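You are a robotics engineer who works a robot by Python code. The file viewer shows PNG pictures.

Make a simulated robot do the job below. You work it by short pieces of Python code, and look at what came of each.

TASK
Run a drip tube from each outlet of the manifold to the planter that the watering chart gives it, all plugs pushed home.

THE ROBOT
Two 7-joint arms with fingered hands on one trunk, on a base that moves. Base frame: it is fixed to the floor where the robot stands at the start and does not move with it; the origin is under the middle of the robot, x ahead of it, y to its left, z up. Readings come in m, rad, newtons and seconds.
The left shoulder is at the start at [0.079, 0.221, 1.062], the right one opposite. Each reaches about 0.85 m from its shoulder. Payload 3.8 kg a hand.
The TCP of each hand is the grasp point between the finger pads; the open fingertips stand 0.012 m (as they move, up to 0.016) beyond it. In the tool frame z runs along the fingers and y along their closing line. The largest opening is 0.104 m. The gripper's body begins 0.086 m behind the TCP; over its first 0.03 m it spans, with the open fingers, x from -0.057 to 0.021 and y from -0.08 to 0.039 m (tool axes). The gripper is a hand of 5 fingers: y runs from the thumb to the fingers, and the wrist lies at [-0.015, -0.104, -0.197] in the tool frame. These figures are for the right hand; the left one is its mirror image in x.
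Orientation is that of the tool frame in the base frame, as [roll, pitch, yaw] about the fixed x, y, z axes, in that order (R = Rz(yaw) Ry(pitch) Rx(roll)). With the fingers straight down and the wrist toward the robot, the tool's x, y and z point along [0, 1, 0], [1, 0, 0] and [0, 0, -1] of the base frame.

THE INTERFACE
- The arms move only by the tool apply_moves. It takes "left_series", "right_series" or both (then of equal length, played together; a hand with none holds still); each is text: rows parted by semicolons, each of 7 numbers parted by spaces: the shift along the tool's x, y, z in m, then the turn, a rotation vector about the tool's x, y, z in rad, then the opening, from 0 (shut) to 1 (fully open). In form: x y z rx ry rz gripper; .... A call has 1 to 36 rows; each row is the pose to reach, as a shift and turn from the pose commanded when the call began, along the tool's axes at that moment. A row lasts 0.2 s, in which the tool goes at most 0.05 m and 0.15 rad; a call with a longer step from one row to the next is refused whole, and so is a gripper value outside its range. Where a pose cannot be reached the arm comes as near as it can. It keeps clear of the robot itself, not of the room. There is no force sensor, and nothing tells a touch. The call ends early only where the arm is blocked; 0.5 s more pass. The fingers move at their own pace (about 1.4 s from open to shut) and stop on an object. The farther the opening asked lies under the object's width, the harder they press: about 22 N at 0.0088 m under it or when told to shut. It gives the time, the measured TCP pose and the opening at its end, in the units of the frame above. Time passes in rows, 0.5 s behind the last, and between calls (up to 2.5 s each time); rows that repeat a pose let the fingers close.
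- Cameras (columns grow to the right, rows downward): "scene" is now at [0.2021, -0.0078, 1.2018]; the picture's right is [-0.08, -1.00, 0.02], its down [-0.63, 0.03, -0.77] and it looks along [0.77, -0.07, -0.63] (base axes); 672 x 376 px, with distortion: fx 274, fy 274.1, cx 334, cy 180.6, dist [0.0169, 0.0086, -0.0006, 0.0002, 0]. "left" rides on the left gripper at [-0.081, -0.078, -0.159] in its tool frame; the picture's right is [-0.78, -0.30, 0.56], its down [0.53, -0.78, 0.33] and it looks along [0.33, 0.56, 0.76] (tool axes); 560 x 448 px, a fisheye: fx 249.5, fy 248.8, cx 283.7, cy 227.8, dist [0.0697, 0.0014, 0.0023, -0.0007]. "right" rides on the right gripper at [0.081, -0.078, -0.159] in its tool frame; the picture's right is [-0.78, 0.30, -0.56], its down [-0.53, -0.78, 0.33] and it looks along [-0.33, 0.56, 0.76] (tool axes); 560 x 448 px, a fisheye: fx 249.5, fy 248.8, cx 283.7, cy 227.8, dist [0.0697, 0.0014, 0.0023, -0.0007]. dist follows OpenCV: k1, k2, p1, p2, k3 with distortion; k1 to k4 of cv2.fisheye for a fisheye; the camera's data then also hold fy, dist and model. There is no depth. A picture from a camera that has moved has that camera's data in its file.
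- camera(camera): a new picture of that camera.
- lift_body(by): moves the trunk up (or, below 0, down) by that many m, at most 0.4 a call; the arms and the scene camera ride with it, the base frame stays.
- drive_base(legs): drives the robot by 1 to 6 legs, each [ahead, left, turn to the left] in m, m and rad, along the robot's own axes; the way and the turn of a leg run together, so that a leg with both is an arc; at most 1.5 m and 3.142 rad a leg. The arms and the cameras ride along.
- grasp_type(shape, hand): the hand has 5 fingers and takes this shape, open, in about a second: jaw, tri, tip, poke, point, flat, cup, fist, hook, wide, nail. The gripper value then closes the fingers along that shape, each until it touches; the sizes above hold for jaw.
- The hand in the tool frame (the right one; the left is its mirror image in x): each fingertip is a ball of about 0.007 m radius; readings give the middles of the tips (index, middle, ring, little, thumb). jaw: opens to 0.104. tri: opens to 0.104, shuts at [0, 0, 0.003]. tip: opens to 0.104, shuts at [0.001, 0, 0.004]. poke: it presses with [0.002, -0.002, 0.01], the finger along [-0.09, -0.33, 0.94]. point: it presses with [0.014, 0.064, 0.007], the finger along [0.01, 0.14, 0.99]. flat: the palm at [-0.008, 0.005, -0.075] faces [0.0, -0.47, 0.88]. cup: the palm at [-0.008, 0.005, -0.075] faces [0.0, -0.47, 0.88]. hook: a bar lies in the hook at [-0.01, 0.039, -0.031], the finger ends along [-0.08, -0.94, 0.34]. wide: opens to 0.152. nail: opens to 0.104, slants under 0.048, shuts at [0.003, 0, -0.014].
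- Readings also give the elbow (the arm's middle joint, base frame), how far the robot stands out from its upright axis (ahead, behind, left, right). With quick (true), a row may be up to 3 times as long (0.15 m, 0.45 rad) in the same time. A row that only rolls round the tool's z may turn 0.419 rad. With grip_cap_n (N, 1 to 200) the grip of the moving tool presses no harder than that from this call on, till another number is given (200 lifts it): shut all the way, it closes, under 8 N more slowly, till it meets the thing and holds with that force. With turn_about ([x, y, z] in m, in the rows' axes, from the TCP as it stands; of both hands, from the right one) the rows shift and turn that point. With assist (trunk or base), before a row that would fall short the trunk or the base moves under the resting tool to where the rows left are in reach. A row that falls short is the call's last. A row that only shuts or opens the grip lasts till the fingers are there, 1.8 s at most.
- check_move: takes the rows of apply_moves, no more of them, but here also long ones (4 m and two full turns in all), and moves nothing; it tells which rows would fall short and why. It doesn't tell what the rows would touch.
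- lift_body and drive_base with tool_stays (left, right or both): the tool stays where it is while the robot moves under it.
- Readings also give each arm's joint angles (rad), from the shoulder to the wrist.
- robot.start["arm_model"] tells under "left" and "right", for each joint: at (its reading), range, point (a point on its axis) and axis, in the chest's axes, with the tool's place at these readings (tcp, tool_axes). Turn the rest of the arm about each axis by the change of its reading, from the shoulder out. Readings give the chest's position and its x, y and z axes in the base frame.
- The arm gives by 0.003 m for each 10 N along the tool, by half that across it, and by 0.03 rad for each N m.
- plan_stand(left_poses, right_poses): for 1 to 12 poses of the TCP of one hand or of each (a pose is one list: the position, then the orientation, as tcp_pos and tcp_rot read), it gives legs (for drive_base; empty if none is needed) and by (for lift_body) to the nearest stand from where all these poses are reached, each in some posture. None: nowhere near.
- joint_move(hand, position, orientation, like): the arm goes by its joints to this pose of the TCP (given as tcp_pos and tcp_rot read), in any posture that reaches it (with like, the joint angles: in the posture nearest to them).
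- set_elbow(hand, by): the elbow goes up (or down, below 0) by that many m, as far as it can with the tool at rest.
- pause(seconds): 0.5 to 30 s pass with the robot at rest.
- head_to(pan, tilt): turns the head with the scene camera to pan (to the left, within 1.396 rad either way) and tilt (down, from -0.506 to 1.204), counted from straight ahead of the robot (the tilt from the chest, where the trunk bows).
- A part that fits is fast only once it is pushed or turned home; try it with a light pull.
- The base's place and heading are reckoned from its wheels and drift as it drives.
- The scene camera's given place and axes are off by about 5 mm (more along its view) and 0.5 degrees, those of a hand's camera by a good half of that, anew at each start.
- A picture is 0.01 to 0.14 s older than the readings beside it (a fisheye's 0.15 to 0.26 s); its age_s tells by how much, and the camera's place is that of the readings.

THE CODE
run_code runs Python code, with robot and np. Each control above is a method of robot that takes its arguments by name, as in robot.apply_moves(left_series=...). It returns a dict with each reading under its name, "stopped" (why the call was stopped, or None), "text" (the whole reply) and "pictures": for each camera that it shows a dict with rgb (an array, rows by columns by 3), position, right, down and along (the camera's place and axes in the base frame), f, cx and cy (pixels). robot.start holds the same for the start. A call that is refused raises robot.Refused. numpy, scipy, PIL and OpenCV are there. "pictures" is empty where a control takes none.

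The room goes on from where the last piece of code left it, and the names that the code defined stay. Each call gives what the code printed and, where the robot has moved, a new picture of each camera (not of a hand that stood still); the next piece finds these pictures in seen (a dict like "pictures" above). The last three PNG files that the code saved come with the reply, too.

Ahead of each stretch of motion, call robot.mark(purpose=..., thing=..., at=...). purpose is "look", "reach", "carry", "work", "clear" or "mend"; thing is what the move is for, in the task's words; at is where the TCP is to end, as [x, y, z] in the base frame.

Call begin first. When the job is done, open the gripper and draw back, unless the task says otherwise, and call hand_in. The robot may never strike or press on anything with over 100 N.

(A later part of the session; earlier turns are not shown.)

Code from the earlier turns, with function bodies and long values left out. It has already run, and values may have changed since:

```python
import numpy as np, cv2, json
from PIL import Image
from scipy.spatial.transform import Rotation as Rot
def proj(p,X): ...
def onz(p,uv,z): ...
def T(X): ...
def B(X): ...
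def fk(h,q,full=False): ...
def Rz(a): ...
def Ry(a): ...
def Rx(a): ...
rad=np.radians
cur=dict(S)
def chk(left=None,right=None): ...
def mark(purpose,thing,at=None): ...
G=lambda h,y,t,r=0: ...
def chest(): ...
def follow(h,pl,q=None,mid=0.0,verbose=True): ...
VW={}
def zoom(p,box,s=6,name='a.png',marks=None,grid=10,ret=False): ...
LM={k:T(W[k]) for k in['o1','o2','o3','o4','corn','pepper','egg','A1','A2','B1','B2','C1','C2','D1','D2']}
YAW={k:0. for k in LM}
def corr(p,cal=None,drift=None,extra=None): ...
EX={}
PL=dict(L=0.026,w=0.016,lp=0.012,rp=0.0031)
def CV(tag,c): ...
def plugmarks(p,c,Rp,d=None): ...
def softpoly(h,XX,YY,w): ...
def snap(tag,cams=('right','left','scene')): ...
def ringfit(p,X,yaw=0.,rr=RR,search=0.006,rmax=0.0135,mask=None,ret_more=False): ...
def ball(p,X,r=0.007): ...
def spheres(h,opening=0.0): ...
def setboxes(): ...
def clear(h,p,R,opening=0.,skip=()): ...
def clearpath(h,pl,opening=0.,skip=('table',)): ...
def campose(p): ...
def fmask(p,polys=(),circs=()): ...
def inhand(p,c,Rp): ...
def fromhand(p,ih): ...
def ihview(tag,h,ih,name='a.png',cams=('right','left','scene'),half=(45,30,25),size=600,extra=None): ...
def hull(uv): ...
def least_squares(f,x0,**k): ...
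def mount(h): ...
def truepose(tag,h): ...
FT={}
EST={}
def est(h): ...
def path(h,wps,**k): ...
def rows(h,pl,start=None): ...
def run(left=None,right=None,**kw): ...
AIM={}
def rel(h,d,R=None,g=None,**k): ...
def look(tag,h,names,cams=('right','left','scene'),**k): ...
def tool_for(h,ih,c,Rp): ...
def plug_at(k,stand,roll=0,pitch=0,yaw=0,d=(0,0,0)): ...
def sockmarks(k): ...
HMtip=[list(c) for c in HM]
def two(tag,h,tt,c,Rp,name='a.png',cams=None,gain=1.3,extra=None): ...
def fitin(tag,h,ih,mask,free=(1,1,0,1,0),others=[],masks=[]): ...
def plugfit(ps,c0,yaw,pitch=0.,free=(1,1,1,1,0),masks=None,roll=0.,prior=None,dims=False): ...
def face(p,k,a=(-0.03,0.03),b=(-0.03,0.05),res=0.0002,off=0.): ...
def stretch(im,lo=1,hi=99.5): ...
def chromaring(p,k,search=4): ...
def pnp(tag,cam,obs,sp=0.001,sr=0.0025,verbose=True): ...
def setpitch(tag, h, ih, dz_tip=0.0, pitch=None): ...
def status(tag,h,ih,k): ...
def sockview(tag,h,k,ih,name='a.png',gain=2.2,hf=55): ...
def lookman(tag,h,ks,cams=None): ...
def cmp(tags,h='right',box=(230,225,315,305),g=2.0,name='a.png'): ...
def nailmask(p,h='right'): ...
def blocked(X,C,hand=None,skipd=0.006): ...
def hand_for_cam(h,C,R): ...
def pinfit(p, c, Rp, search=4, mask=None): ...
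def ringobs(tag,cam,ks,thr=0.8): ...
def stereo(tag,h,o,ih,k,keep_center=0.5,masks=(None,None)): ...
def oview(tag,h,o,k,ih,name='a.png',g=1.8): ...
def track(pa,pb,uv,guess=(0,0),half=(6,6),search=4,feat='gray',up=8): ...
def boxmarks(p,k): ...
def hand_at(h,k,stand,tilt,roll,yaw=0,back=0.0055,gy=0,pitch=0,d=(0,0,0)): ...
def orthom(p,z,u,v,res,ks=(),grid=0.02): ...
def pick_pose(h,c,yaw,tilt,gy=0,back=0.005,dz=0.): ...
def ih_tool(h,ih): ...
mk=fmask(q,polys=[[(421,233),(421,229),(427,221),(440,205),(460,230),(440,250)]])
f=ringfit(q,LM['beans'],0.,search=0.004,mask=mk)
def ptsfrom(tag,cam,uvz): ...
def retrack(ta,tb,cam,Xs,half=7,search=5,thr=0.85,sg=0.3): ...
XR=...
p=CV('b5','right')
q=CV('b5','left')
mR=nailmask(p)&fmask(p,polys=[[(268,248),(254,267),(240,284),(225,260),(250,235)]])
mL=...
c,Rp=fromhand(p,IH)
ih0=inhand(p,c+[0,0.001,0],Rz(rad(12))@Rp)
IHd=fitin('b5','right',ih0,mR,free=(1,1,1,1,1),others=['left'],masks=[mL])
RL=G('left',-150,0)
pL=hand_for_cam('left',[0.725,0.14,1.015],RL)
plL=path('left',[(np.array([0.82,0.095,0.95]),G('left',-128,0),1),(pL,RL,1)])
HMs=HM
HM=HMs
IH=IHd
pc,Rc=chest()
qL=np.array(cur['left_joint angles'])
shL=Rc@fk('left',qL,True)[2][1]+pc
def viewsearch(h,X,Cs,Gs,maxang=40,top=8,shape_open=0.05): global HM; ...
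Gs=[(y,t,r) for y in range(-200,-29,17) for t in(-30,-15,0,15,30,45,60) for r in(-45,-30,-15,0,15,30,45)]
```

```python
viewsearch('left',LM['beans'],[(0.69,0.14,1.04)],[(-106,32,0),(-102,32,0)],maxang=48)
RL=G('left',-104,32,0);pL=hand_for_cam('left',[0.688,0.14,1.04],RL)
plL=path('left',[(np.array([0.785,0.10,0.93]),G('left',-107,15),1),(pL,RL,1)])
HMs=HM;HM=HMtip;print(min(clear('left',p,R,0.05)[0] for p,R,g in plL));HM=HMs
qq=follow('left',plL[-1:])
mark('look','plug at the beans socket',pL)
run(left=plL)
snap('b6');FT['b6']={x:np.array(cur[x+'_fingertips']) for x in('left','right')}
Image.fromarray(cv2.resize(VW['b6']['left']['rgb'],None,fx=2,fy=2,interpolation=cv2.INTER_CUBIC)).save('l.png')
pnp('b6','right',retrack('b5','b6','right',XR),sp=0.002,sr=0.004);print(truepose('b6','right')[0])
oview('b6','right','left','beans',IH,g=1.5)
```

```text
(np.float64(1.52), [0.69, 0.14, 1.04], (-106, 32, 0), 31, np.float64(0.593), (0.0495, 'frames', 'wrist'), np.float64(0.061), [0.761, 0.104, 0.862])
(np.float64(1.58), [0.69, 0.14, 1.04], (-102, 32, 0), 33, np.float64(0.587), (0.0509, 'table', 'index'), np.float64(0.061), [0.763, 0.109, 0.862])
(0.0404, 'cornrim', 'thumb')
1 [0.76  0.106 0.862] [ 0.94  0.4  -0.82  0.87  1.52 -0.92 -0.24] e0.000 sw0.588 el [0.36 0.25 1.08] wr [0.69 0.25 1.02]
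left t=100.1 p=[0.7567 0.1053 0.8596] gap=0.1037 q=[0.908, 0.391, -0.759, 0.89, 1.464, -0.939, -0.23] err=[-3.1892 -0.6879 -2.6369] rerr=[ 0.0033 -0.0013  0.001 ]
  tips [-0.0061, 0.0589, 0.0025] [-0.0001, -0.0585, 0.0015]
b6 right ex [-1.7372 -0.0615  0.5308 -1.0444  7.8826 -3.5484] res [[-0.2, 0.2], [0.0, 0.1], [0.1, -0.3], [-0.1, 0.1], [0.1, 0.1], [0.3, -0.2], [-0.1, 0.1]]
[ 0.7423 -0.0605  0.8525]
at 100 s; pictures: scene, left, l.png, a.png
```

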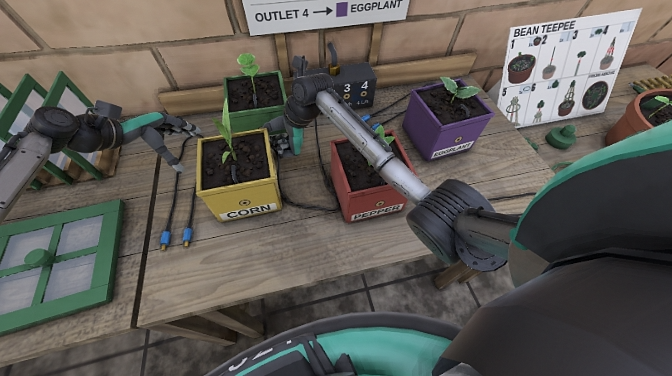

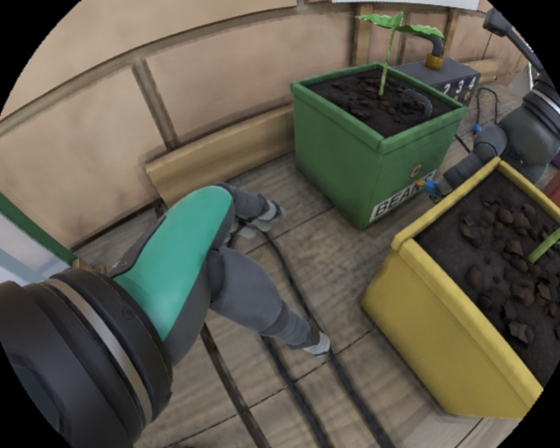

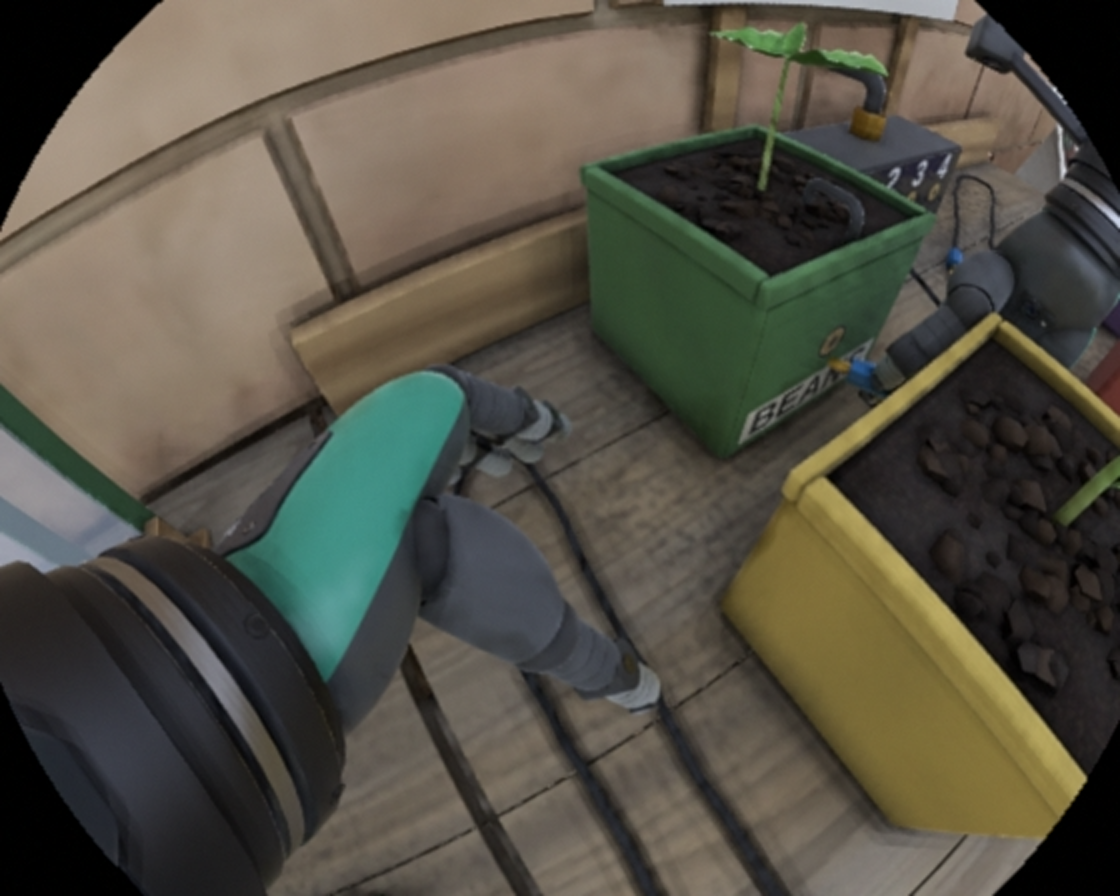

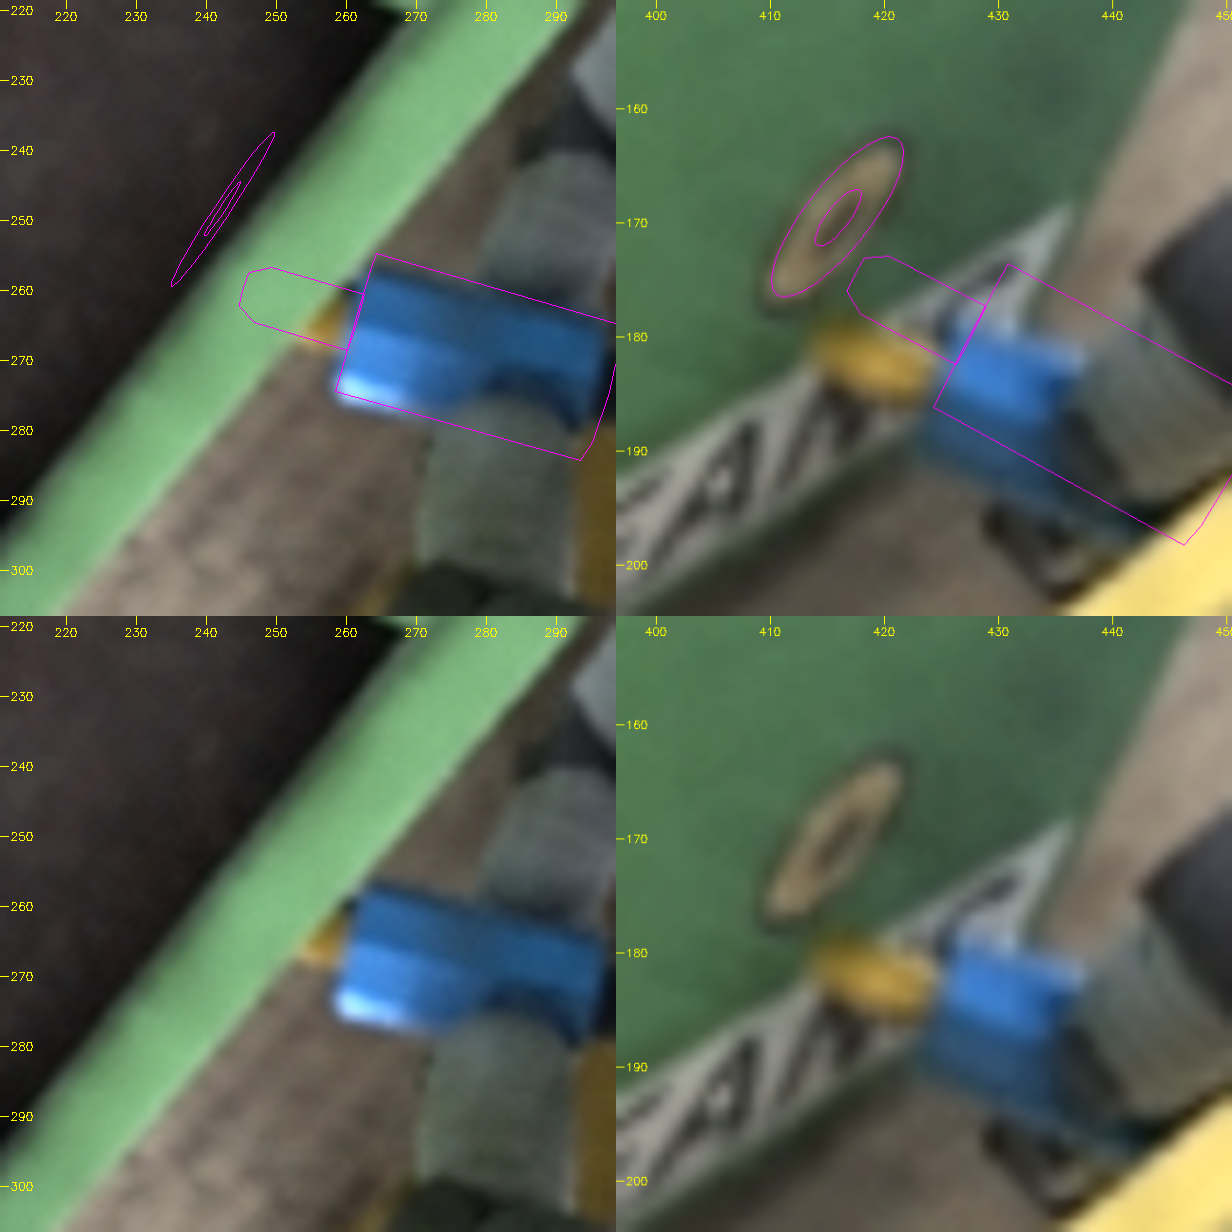

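```python
q=corr(VW['b6']['left']);mk=fmask(q,polys=[[(411,181),(416,177),(424,174),(440,160),(450,190),(420,200)]])
f=ringfit(q,LM['beans'],0.,search=0.004,mask=mk);print(f[0],f[1])
pnp('b6','left',[('beans',f[0],0.15)])
def mkwin(p,c,Rp,mask=None,ss=3,pad=7):
    hs=plugmarks(p,c,Rp);u=np.concatenate(hs);x0,y0=np.floor(u.min(0)).astype(int)-pad;x1,y1=np.ceil(u.max(0)).astype(int)+pad+1
    XX,YY=np.meshgrid(x0+(np.arange((x1-x0)*ss)+.5)/ss-.5,y0+(np.arange((y1-y0)*ss)+.5)/ss-.5)
    f=p['rgb'][y0:y1,x0:x1].astype(float);sm=f.sum(-1)+60
    # two colour cues that a green, white, black or wooden ground hardly has: blue and brass
    y=np.stack([np.clip((f[...,2]-(f[...,0]+f[...,1])/2)/sm*500,5,70),np.clip((f[...,0]*1.3-0.3*f[...,1]-f[...,2])/sm*400,35,80)],-1)
    m=np.ones(y.shape[:2],bool) if mask is None else mask[y0:y1,x0:x1].copy()
    near=np.maximum(softpoly(hs[0],XX,YY,10.),softpoly(hs[1],XX,YY,10.))[1::ss,1::ss]>0
    return XX,YY,y,m&near
def winres(p,w,c,Rp,ss=3):
    XX,YY,y,m=w;hb,hp=plugmarks(p,c,Rp);mb=softpoly(hb,XX,YY,1/ss);mp=softpoly(hp,XX,YY,1/ss)
    if (T(p['position'])-c-Rp[:,0]*PL['L']/2)@Rp[:,0]>0: mb=mb*(1-mp)
    else: mp=mp*(1-mb)
    sg=(0.45 if p['cam']=='scene' else 0.75)*ss
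    dn=lambda a:cv2.resize(cv2.GaussianBlur(a,(0,0),sg),y.shape[1::-1],interpolation=cv2.INTER_AREA)[m]
    M=np.c_[dn(mb),dn(mp),np.ones(m.sum())];co=np.linalg.lstsq(M,y[m],rcond=None)[0];return ((y[m]-M@co)/25).ravel()
def shiftcam(p,d): return dict(p,position=np.array(p['position'])+B(d))
MK={('b4','right'):nailmask(VW['b4']['right']),('b5','right'):mR,('b6','right'):mR,
 ('b4','left'):fmask(q,polys=[[(463,219),(466,210),(470,200),(490,190),(490,235),(468,235)]]),
 ('b5','left'):fmask(q,polys=[[(438,242),(445,233),(444,222),(470,215),(470,260),(440,260)],[(413,232),(420,229),(428,217),(420,212)]]),
 ('b6','left'):fmask(q,polys=[[(436,187),(438,178),(445,170),(460,170),(460,210),(436,210),(441,195)],[(407,179),(413,178.5),(424,165),(417,160)]])}
frames=['b4','b5','b6'];TP={t:truepose(t,'right') for t in frames}
def plug_in(TPt,x,sx=1):
    # x: pinch offset (3, tool mm) and the turns about the tool's y and z (deg)
    pp,R=TPt;Rt=Ry(rad(x[3]))@Rz(rad(x[4]));ax=R@Rt[:,0];c=pp+R@(np.array([0.0033,-0.0013,-0.0142])+Rt@(np.array(x[:3])*1e-3))
    e=Rot.from_matrix(R@Rt@Rx(np.pi)).as_euler('ZYX');return c,Rz(e[0])@Ry(e[1])@Rx(e[2])
x0={'b4':[4,0,0,-13,2],'b5':[4,0,0,-25,0],'b6':[4,0,0,-30,0]};d0=np.array([0,0,-3.])
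for it in range(2):
    Wn={}
    for t in frames:
        c,Rp=plug_in(TP[t],x0[t])
        Wn[t,'right']=mkwin(CV(t,'right'),c,Rp,MK[t,'right']);Wn[t,'left']=mkwin(CV(t,'left'),c+d0*1e-3,Rp,MK[t,'left'])
    CVc={k:CV(*k) for k in Wn}
    def res(z):
        r=[z[:3]/4];xs=z[3:].reshape(3,5)
        for t,x in zip(frames,xs):
            c,Rp=plug_in(TP[t],x);r+=[winres(CVc[t,'right'],Wn[t,'right'],c,Rp),winres(CVc[t,'left'],Wn[t,'left'],c+z[:3]*1e-3,Rp),x[1:3]/np.array([0.7,1.5])]
        r+=[(xs[1,:3]-xs[0,:3])/0.5,(xs[2,:3]-xs[1,:3])/0.2,[(xs[2,4]-xs[1,4])/1.5]]
        return np.concatenate(r)
    s=least_squares(res,np.r_[d0,np.concatenate([x0[t] for t in frames])],jac='3-point',max_nfev=12,xtol=1e-4,ftol=1e-5)
    d0=s.x[:3];x0=dict(zip(frames,s.x[3:].reshape(3,5)));print(np.round(d0,1),{t:np.round(x,1).tolist() for t,x in x0.items()},s.cost)
ims=[]
for t in frames:
    c,Rp=plug_in(TP[t],x0[t]);e=np.degrees(Rot.from_matrix(Rp).as_euler('ZYX'));print(t,np.round((c+d0*1e-3+0.025*Rp[:,0]-LM['beans'])*1000,1),np.round(e,1),TP[t][0]+d0*1e-3,VW[t]['right']['tcp'][0])
    col=[]
    for cam,cc,hf in(('right',c,36),('left',c+d0*1e-3,22)):
        p=CV(t,cam);u=np.round(proj(p,B(cc+0.012*Rp[:,0]))).astype(int);col.append(cv2.resize(zoom(dict(p,rgb=np.clip(p['rgb']*1.5,0,255).astype(np.uint8)),(u[0]-hf,u[1]-hf,u[0]+hf,u[1]+hf),576//(2*hf),marks=plugmarks(p,cc,Rp),ret=True),(576,576)))
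    ims.append(np.vstack(col))
Image.fromarray(np.hstack(ims)).save('a.png')
```

```text
[415.63   170.1826] 0.7314665230840038
b6 left ex [ 0.3225 -0.5779  0.0742 -0.6929 -0.6574 -0.2034] res [[0.0, -0.0]]
[ 1.8 -1.5 -1.2] {'b4': [3.4, -0.3, 1.8, -15.5, 4.0], 'b5': [3.9, -0.6, 0.2, -25.1, -4.5], 'b6': [4.2, -0.8, 0.2, -36.0, -2.9]} 280.54016687740864
[ 1.8 -1.5 -1.1] {'b4': [3.4, -0.3, 1.8, -15.4, 4.0], 'b5': [3.9, -0.6, 0.2, -25.1, -4.5], 'b6': [4.2, -0.8, 0.2, -36.1, -2.9]} 297.7809271009471
b4 [-11.5 -34.3  -1.7] [10.1  4.8 61.7] [ 0.7369 -0.0984  0.8551] [ 0.7347 -0.0966  0.8536]
b5 [-5.4  5.8 -1.5] [20.3 -1.2 62.2] [ 0.7443 -0.0619  0.8513] [ 0.7443 -0.0613  0.8509]
b6 [-7.5 10.1 -4.5] [29.4  5.2 63.2] [ 0.744  -0.0619  0.8514] [ 0.7441 -0.0613  0.851 ]
at 100 s; pictures: a.png
```

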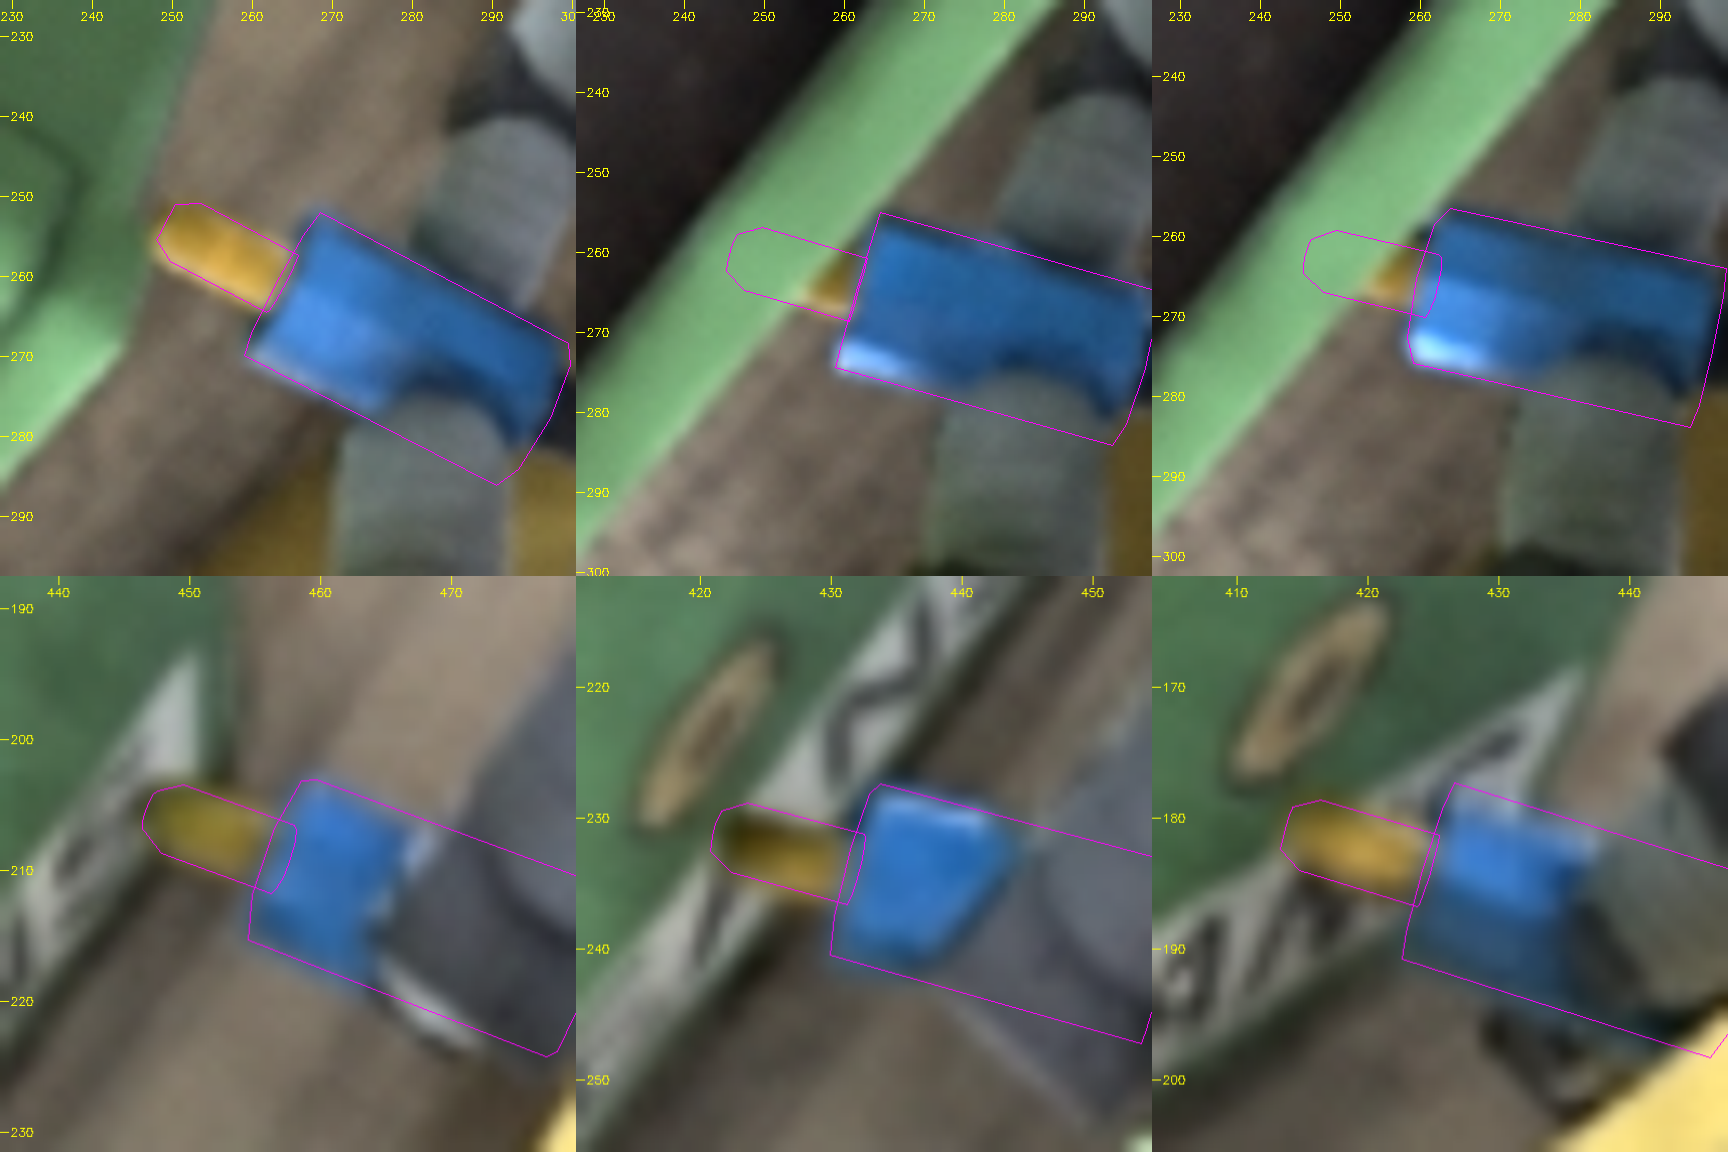

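```python
EX['b6','right']=EX['b6','right']+np.r_[B(d0*1e-3),0,0,0];XR=[X+d0*1e-3 for X in XR];XP=x0['b6'].copy();EST['right']=truepose('b6','right');print(EST['right'][0])
def fit2(tag,h,x,masks,cams=None,sig=(0.6,0.4,0.4,12,3),sd=0.5,k=None,show=True,name='a.png',hf=(36,22,16),g=1.5):
    cams=cams or(h,'left' if h=='right' else 'right');TPt=truepose(tag,h);x=np.array(x,float);xp=x.copy();d=np.zeros(3);ps=[CV(tag,c) for c in cams];PI=plug_in if h=='right' else plug_inL
    for it in range(2):
        c,Rp=PI(TPt,x);ws=[mkwin(p,c+(d*1e-3 if cam!=h else 0),Rp,m) for p,cam,m in zip(ps,cams,masks)]
        def res(z):
            c,Rp=PI(TPt,z[:5]);return np.concatenate([winres(p,w,c+(z[5:]*1e-3 if cam!=h else 0),Rp) for p,cam,w in zip(ps,cams,ws)]+[(z[:5]-xp)/np.array(sig),z[5:]/sd])
        s=least_squares(res,np.r_[x,d],jac='3-point',max_nfev=12,xtol=1e-4,ftol=1e-5);x,d=s.x[:5],s.x[5:]
    c,Rp=PI(TPt,x);out=(c+d*1e-3,Rp)
    if k: print(tag,'x',np.round(x,1),'d',np.round(d,1),'tip',np.round(Rz(YAW[k]).T@(out[0]+0.025*Rp[:,0]-LM[k])*1000,1),'ypr',np.round(np.degrees(Rot.from_matrix(Rz(YAW[k]).T@Rp).as_euler('ZYX')),1),'cost %.0f'%s.cost)
    if show:
        ims=[]
        for p,cam,f in zip(ps,cams,hf):
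            cc=c+(d*1e-3 if cam!=h else 0);u=np.round(proj(p,B(cc+0.014*Rp[:,0]))).astype(int);q=dict(p,rgb=np.clip(p['rgb']*g,0,255).astype(np.uint8));box=(u[0]-f,u[1]-f,u[0]+f,u[1]+f)
            ims.append(np.vstack([cv2.resize(zoom(q,box,576//(2*f),marks=mk,ret=True),(576,576)) for mk in(plugmarks(p,cc,Rp)+(sockmarks(k)(p) if k else []),None)]))
        Image.fromarray(np.hstack(ims)).save(name)
    return x,out
c,Rp=plug_in(EST['right'],XP);tip=c+0.025*Rp[:,0];d=LM['beans']-0.003*Rp[:,0]-tip;print(d*1000)
p,R=est('right');print(clear('right',p+d,R)[:2])
mark('carry','plug to the beans planter',p+d)
run(right=path('right',[(p+d*[0.3,0.7,0.7],R,0),(p+d,R,0)],n=2,smooth=0.003))
snap('b7',('right','left'))
pnp('b7','right',retrack('b6','b7','right',XR),sp=0.002,sr=0.005);EST['right']=truepose('b7','right');print(EST['right'][0]-(p+d))
XL=ptsfrom('b6','left',[((384,139),0.926),((397,236),0.926),((372,221),0.81),((301,87),0.926),((497,168),0.926)])
pnp('b7','left',retrack('b6','b7','left',XL))
oview('b7','right','left','beans',inhand(CV('b7','right'),*plug_in(EST['right'],XP)),g=1.5)
```

```text
[ 0.744  -0.0619  0.8514]
[  4.9097 -11.5961   4.7891]
[(0.0152, 'cornrim', 'thumb'), (0.0156, 'beans', 'index')]
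right t=101.2 p=[ 0.7477 -0.0707  0.8564] gap=0.0075 q=[0.553, 0.22, -0.365, 1.358, 0.677, -1.386, 2.079] err=[-1.3022  2.7795  0.2121] rerr=[-0.0038 -0.008   0.0017]
  tips [0.0046, 0.0104, -0.0137] [0.002, -0.013, -0.0148]
lost [ 0.9086 -0.1391  0.9249] 0.82
b7 right ex [ 0.8529 -1.7986 -0.4987  2.2429  6.9054 -4.0428] res [[0.0, -0.2], [0.3, -0.2], [-0.2, 0.4], [-0.2, 0.1], [-0.2, -0.0], [0.6, 0.2]]
[-0.0016  0.0016 -0.0006]
b7 left ex [ 1.2645 -1.4802  0.676   0.2615 -0.8622  0.4297] res [[-0.1, -0.0], [0.1, -0.2], [0.1, 0.1], [-0.0, -0.0], [-0.0, 0.1]]
at 101 s; pictures: scene, right, a.png
```

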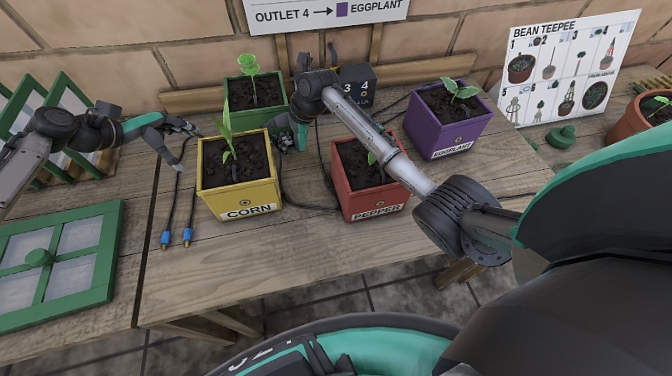

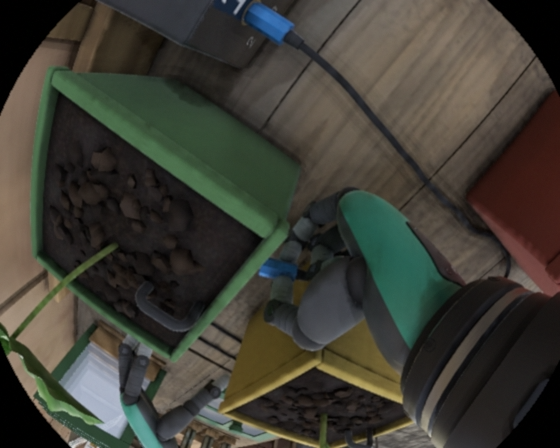

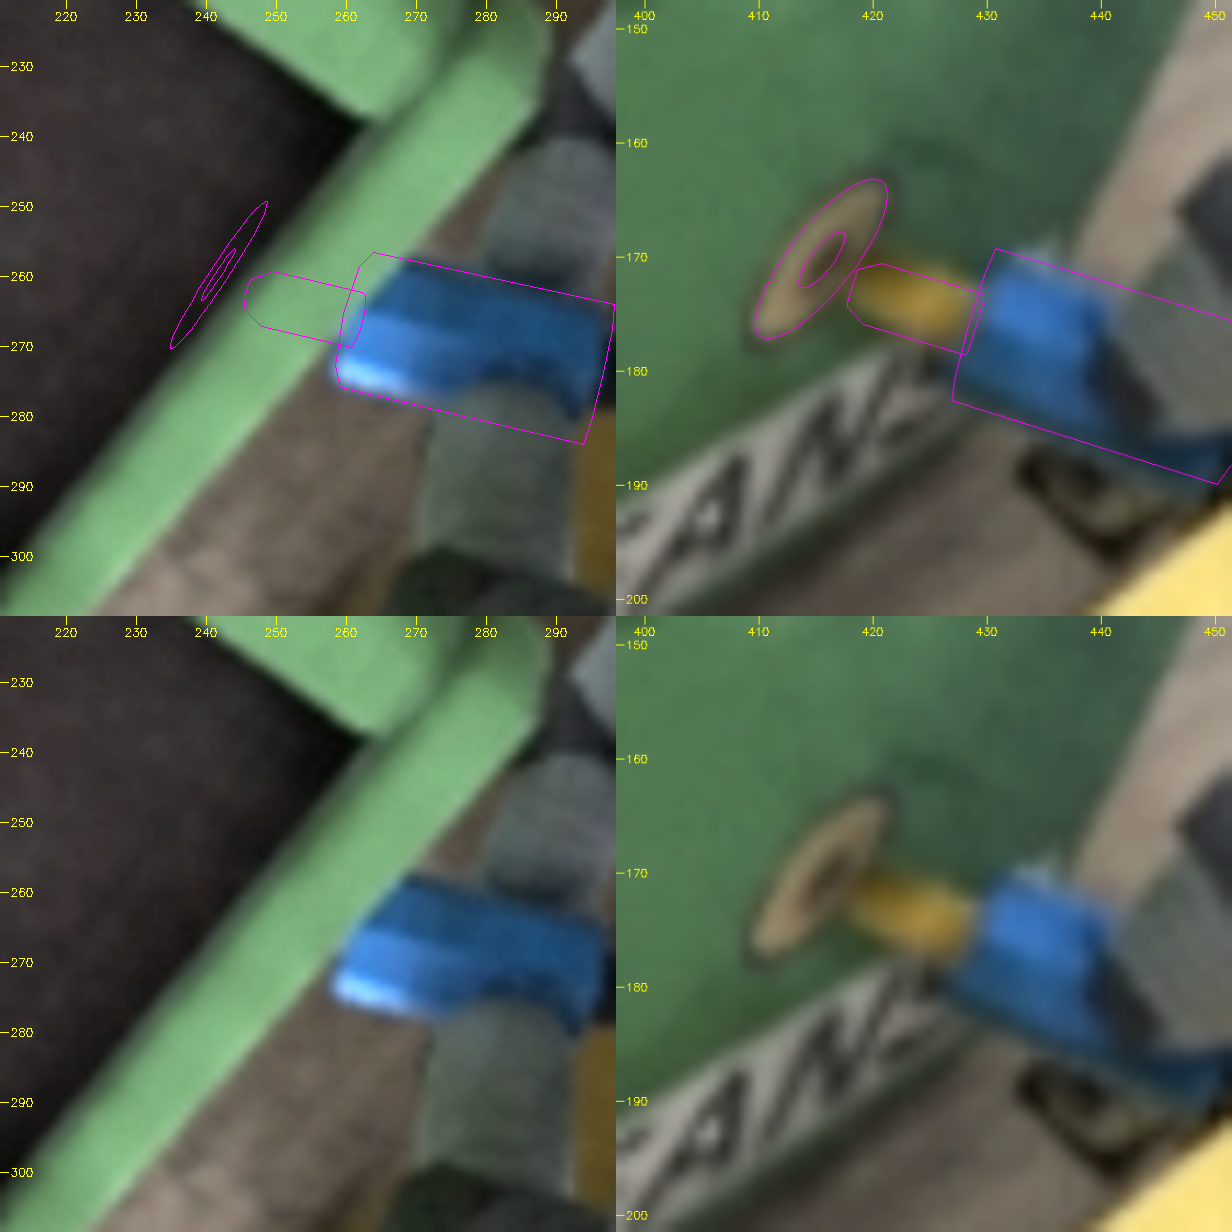

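```python
p=CV('b7','right');q=CV('b7','left')
mR=nailmask(p)&fmask(p,polys=[[(274,251),(259,269),(245,286),(225,260),(250,235)]])
mL=fmask(q,polys=[[(440,179),(442,168),(448,160),(465,160),(465,200),(440,200),(446,186)],[(407,179),(413,178.5),(418,172.5),(424,163),(417,158)]])
XP,(c,Rp)=fit2('b7','right',XP,(mR,mL),k='beans',sig=(0.4,0.3,0.3,5,2))
```

```text
b7 x [  4.3  -1.1   0.2 -34.3  -1.9] d [ 0.1  0.  -0.1] tip [-3.5 -0.6 -0.2] ypr [27.2  5.3 62.9] cost 97
at 101 s; pictures: a.png
```

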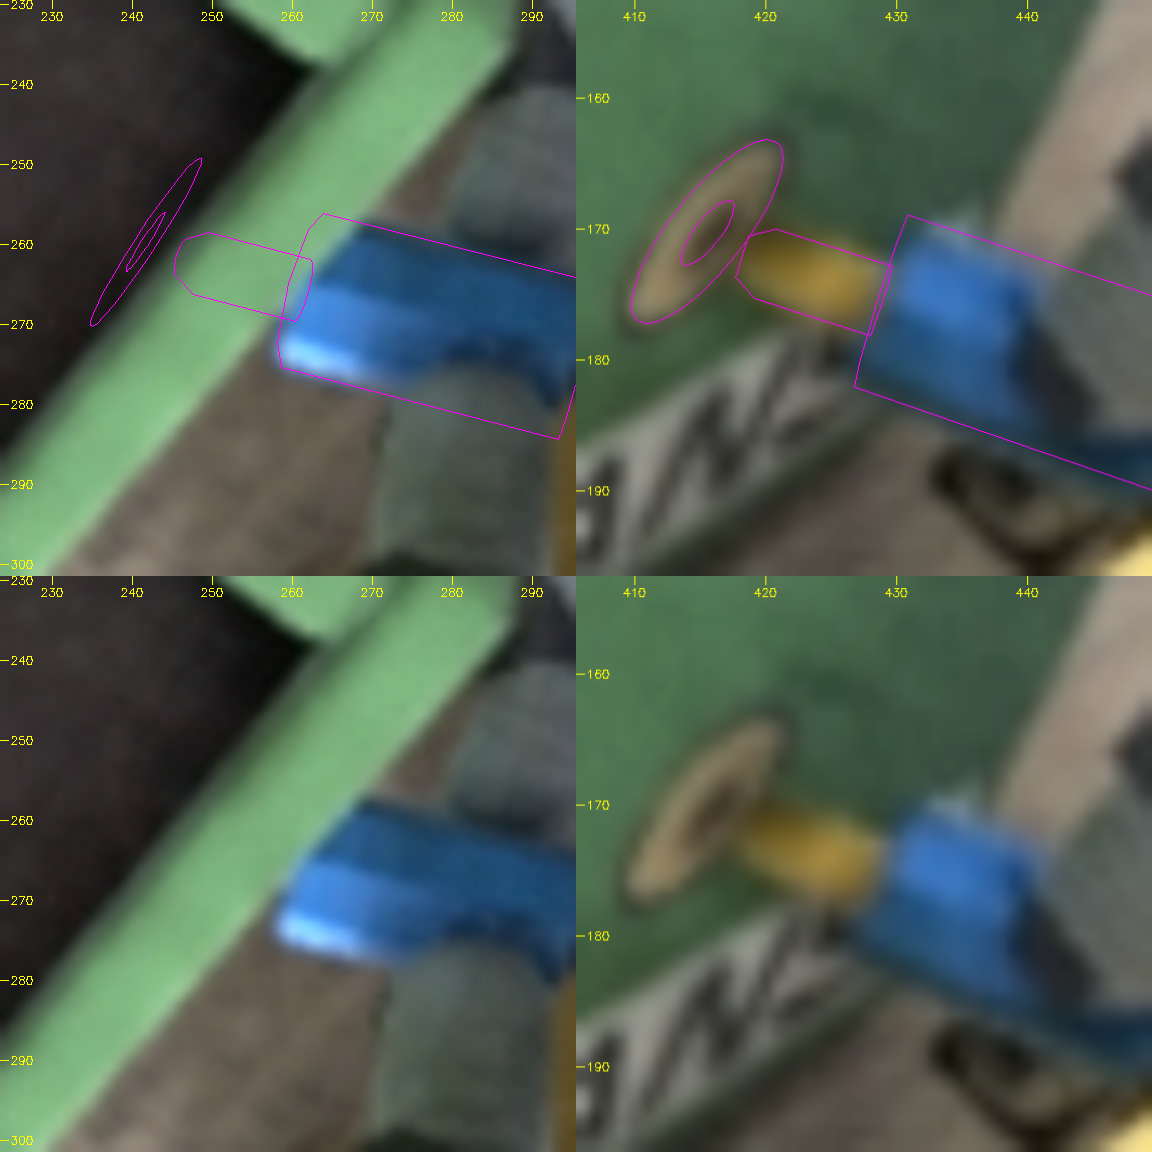

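```python
p,R=est('right');d=np.array([0.0058,0.0014,0.0002])
mark('work','plug into the beans socket',p+d)
run(right=path('right',[(p+d,R,0)],n=2))
def lookb(tag,prev):
    snap(tag,('right','left'))
    pnp(tag,'right',retrack(prev,tag,'right',XR),sp=0.002,sr=0.005,verbose=False);EST['right']=truepose(tag,'right');print('true',EST['right'][0],'true-aim',(EST['right'][0]-AIM['right'][0])*1000)
    pnp(tag,'left',retrack('b6',tag,'left',XL),verbose=False)
lookb('b8','b7')
oview('b8','right','left','beans',inhand(CV('b8','right'),*plug_in(EST['right'],XP)),g=1.5)
c,Rp=plug_in(EST['right'],XP);print((c+0.025*Rp[:,0]-LM['beans'])*1000)
```

```text
right t=101.7 p=[ 0.7517 -0.0726  0.856 ] gap=0.0075 q=[0.571, 0.213, -0.365, 1.328, 0.677, -1.381, 2.068] err=[-1.4987 -2.073   0.1685] rerr=[-0.0005 -0.0072  0.0077]
  tips [0.0045, 0.0099, -0.0135] [0.002, -0.013, -0.0148]
true [ 0.7505 -0.0717  0.8561] true-aim [-2.6353 -1.2112  0.2448]
[-0.5061 -0.4038  0.3777]
at 102 s; pictures: scene, right, a.png
```

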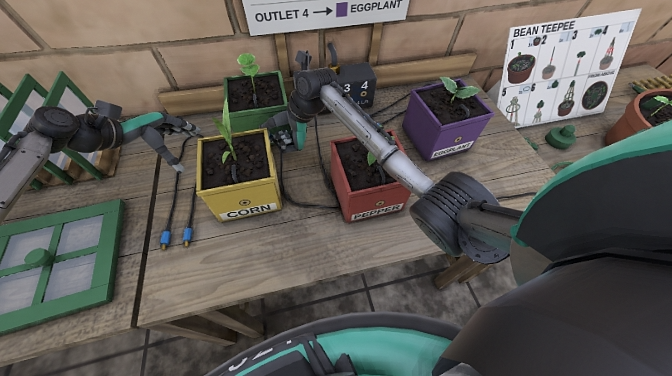

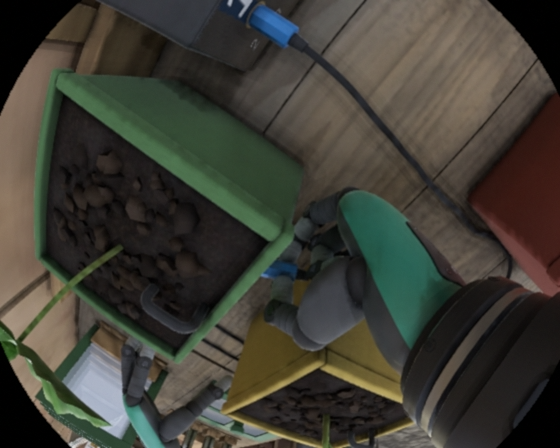

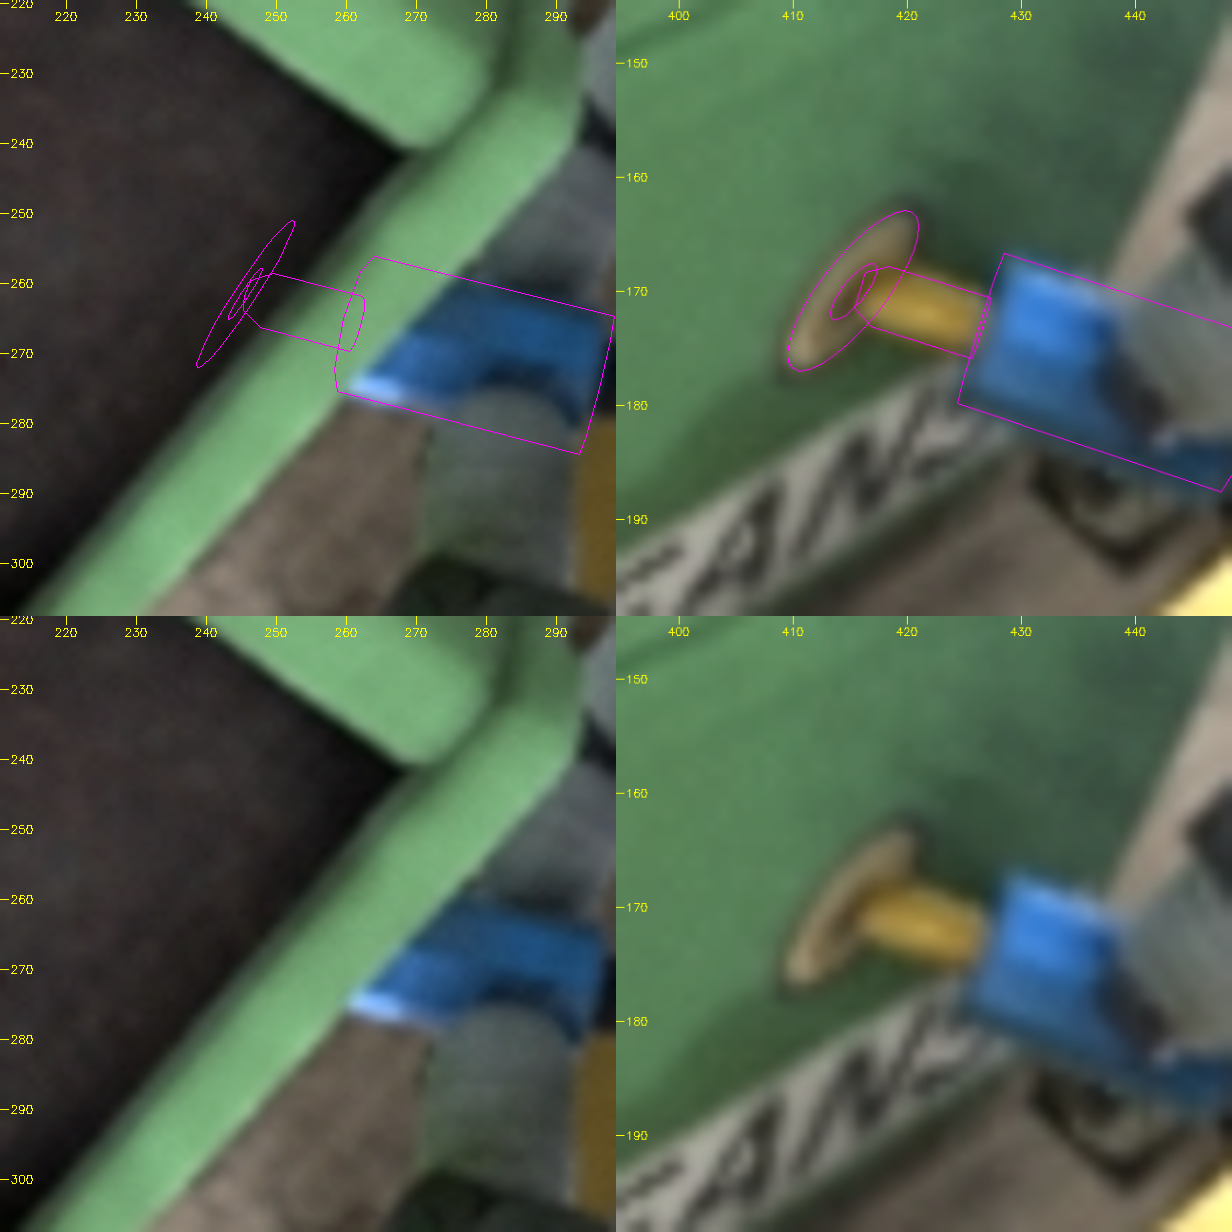

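```python
p,R=AIM['right'];EST['right']=AIM['right']
def arc(f0,f1,pt0,pt1,L=0.0293):
    a=lambda f,pt:(Rz(rad(f))@Ry(rad(pt)))[:,0];return -L*(a(f1,pt1)-a(f0,pt0))
pl=[(p+[0.0018,0.0012,0],R,0),(p+[0.002,0.0012,0]+arc(27,21,5,3.5),R,0),(p+[0.0022,0.0012,0]+arc(27,15,5,2),R,0)]
mark('work','plug into the beans socket',pl[-1][0])
run(right=pl)
lookb('b9','b8')
oview('b9','right','left','beans',inhand(CV('b9','right'),*plug_in(EST['right'],XP+[0,0,0,13,0])),g=1.5)
c,Rp=plug_in(EST['right'],XP+[0,0,0,13,0]);print((c+0.025*Rp[:,0]-LM['beans'])*1000)
```

```text
right t=102.7 p=[ 0.7525 -0.067   0.8539] gap=0.0077 q=[0.572, 0.202, -0.37, 1.319, 0.667, -1.374, 2.077] err=[-0.6312 -3.3934 -0.4004] rerr=[-0.0026 -0.008   0.0014]
  tips [0.003, 0.0101, -0.0141] [0.0011, -0.0125, -0.0142]
lost [ 0.7848 -0.1348  0.9249] 0.72
lost [ 0.9086 -0.1391  0.9249] 0.41
true [ 0.7524 -0.068   0.8539] true-aim [-0.6951 -4.4181 -0.4349]
[ 3.6078 -2.205   1.3908]
at 103 s; pictures: scene, right, a.png
```

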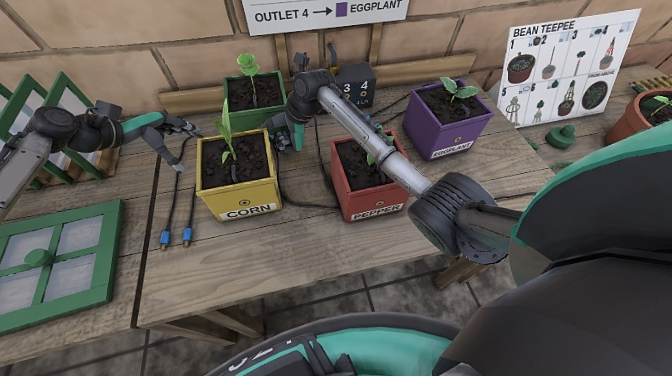

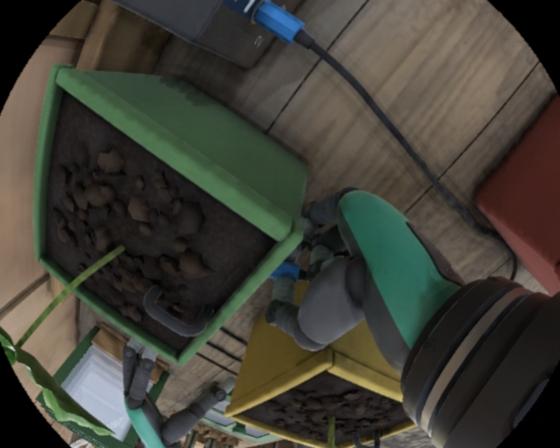

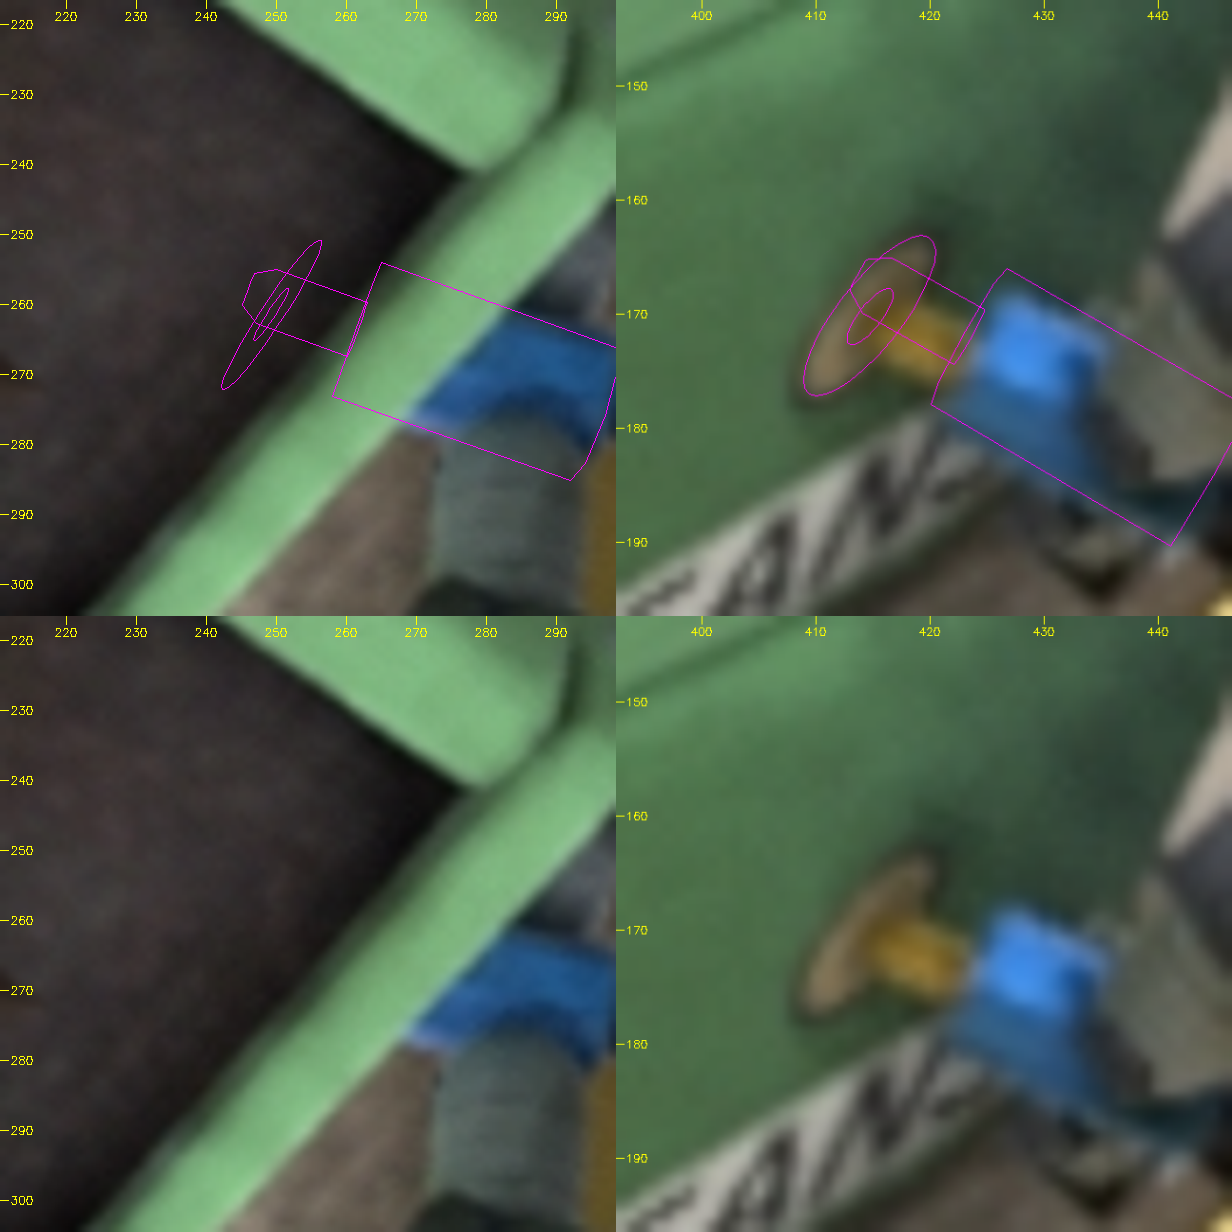

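```python
print(truepose('b9','right')[0]+truepose('b9','right')[1]@[0.0033,-0.0013,-0.0142]-LM['beans'])
p,R=AIM['right'];EST['right']=AIM['right']
pl=[(p+[0.0,0.003,0],R,0),(p+[0.0,0.006,0],R,0),(p+[0.0005,0.0075,0],R,0)]
mark('work','plug into the beans socket',pl[-1][0])
run(right=pl)
lookb('b10','b9')
pp,R=EST['right'];P=pp+R@[0.0033,-0.0013,-0.0142];print('pinch',(P-LM['beans'])*1000,clear('right',pp,R)[:3])
a=LM['beans']+[0.003,0,0]-P;a/=np.linalg.norm(a);Rp=Rz(np.arctan2(a[1],a[0]))@Ry(-np.arcsin(a[2]))@Rx(rad(62))
oview('b10','right','left','beans',inhand(CV('b10','right'),P+0.0043*a,Rp),g=1.5)
```

```text
[-0.0244 -0.0107  0.    ]
right t=103.5 p=[ 0.7523 -0.0615  0.8536] gap=0.0085 q=[0.597, 0.223, -0.424, 1.302, 0.7, -1.347, 2.108] err=[-1.2627 -5.3633 -0.7004] rerr=[-0.0025 -0.006  -0.0016]
  tips [0.003, 0.0101, -0.0141] [0.0016, -0.0131, -0.0161]
true [ 0.7529 -0.0629  0.8533] true-aim [-0.6708 -6.8223 -1.0027]
pinch [-23.8826  -5.6164  -0.4978] [(0.0086, 'corn', 'little'), (0.0113, 'beans', 'index'), (0.0151, 'cornrim', 'thumb')]
at 104 s; pictures: scene, right, a.png
```

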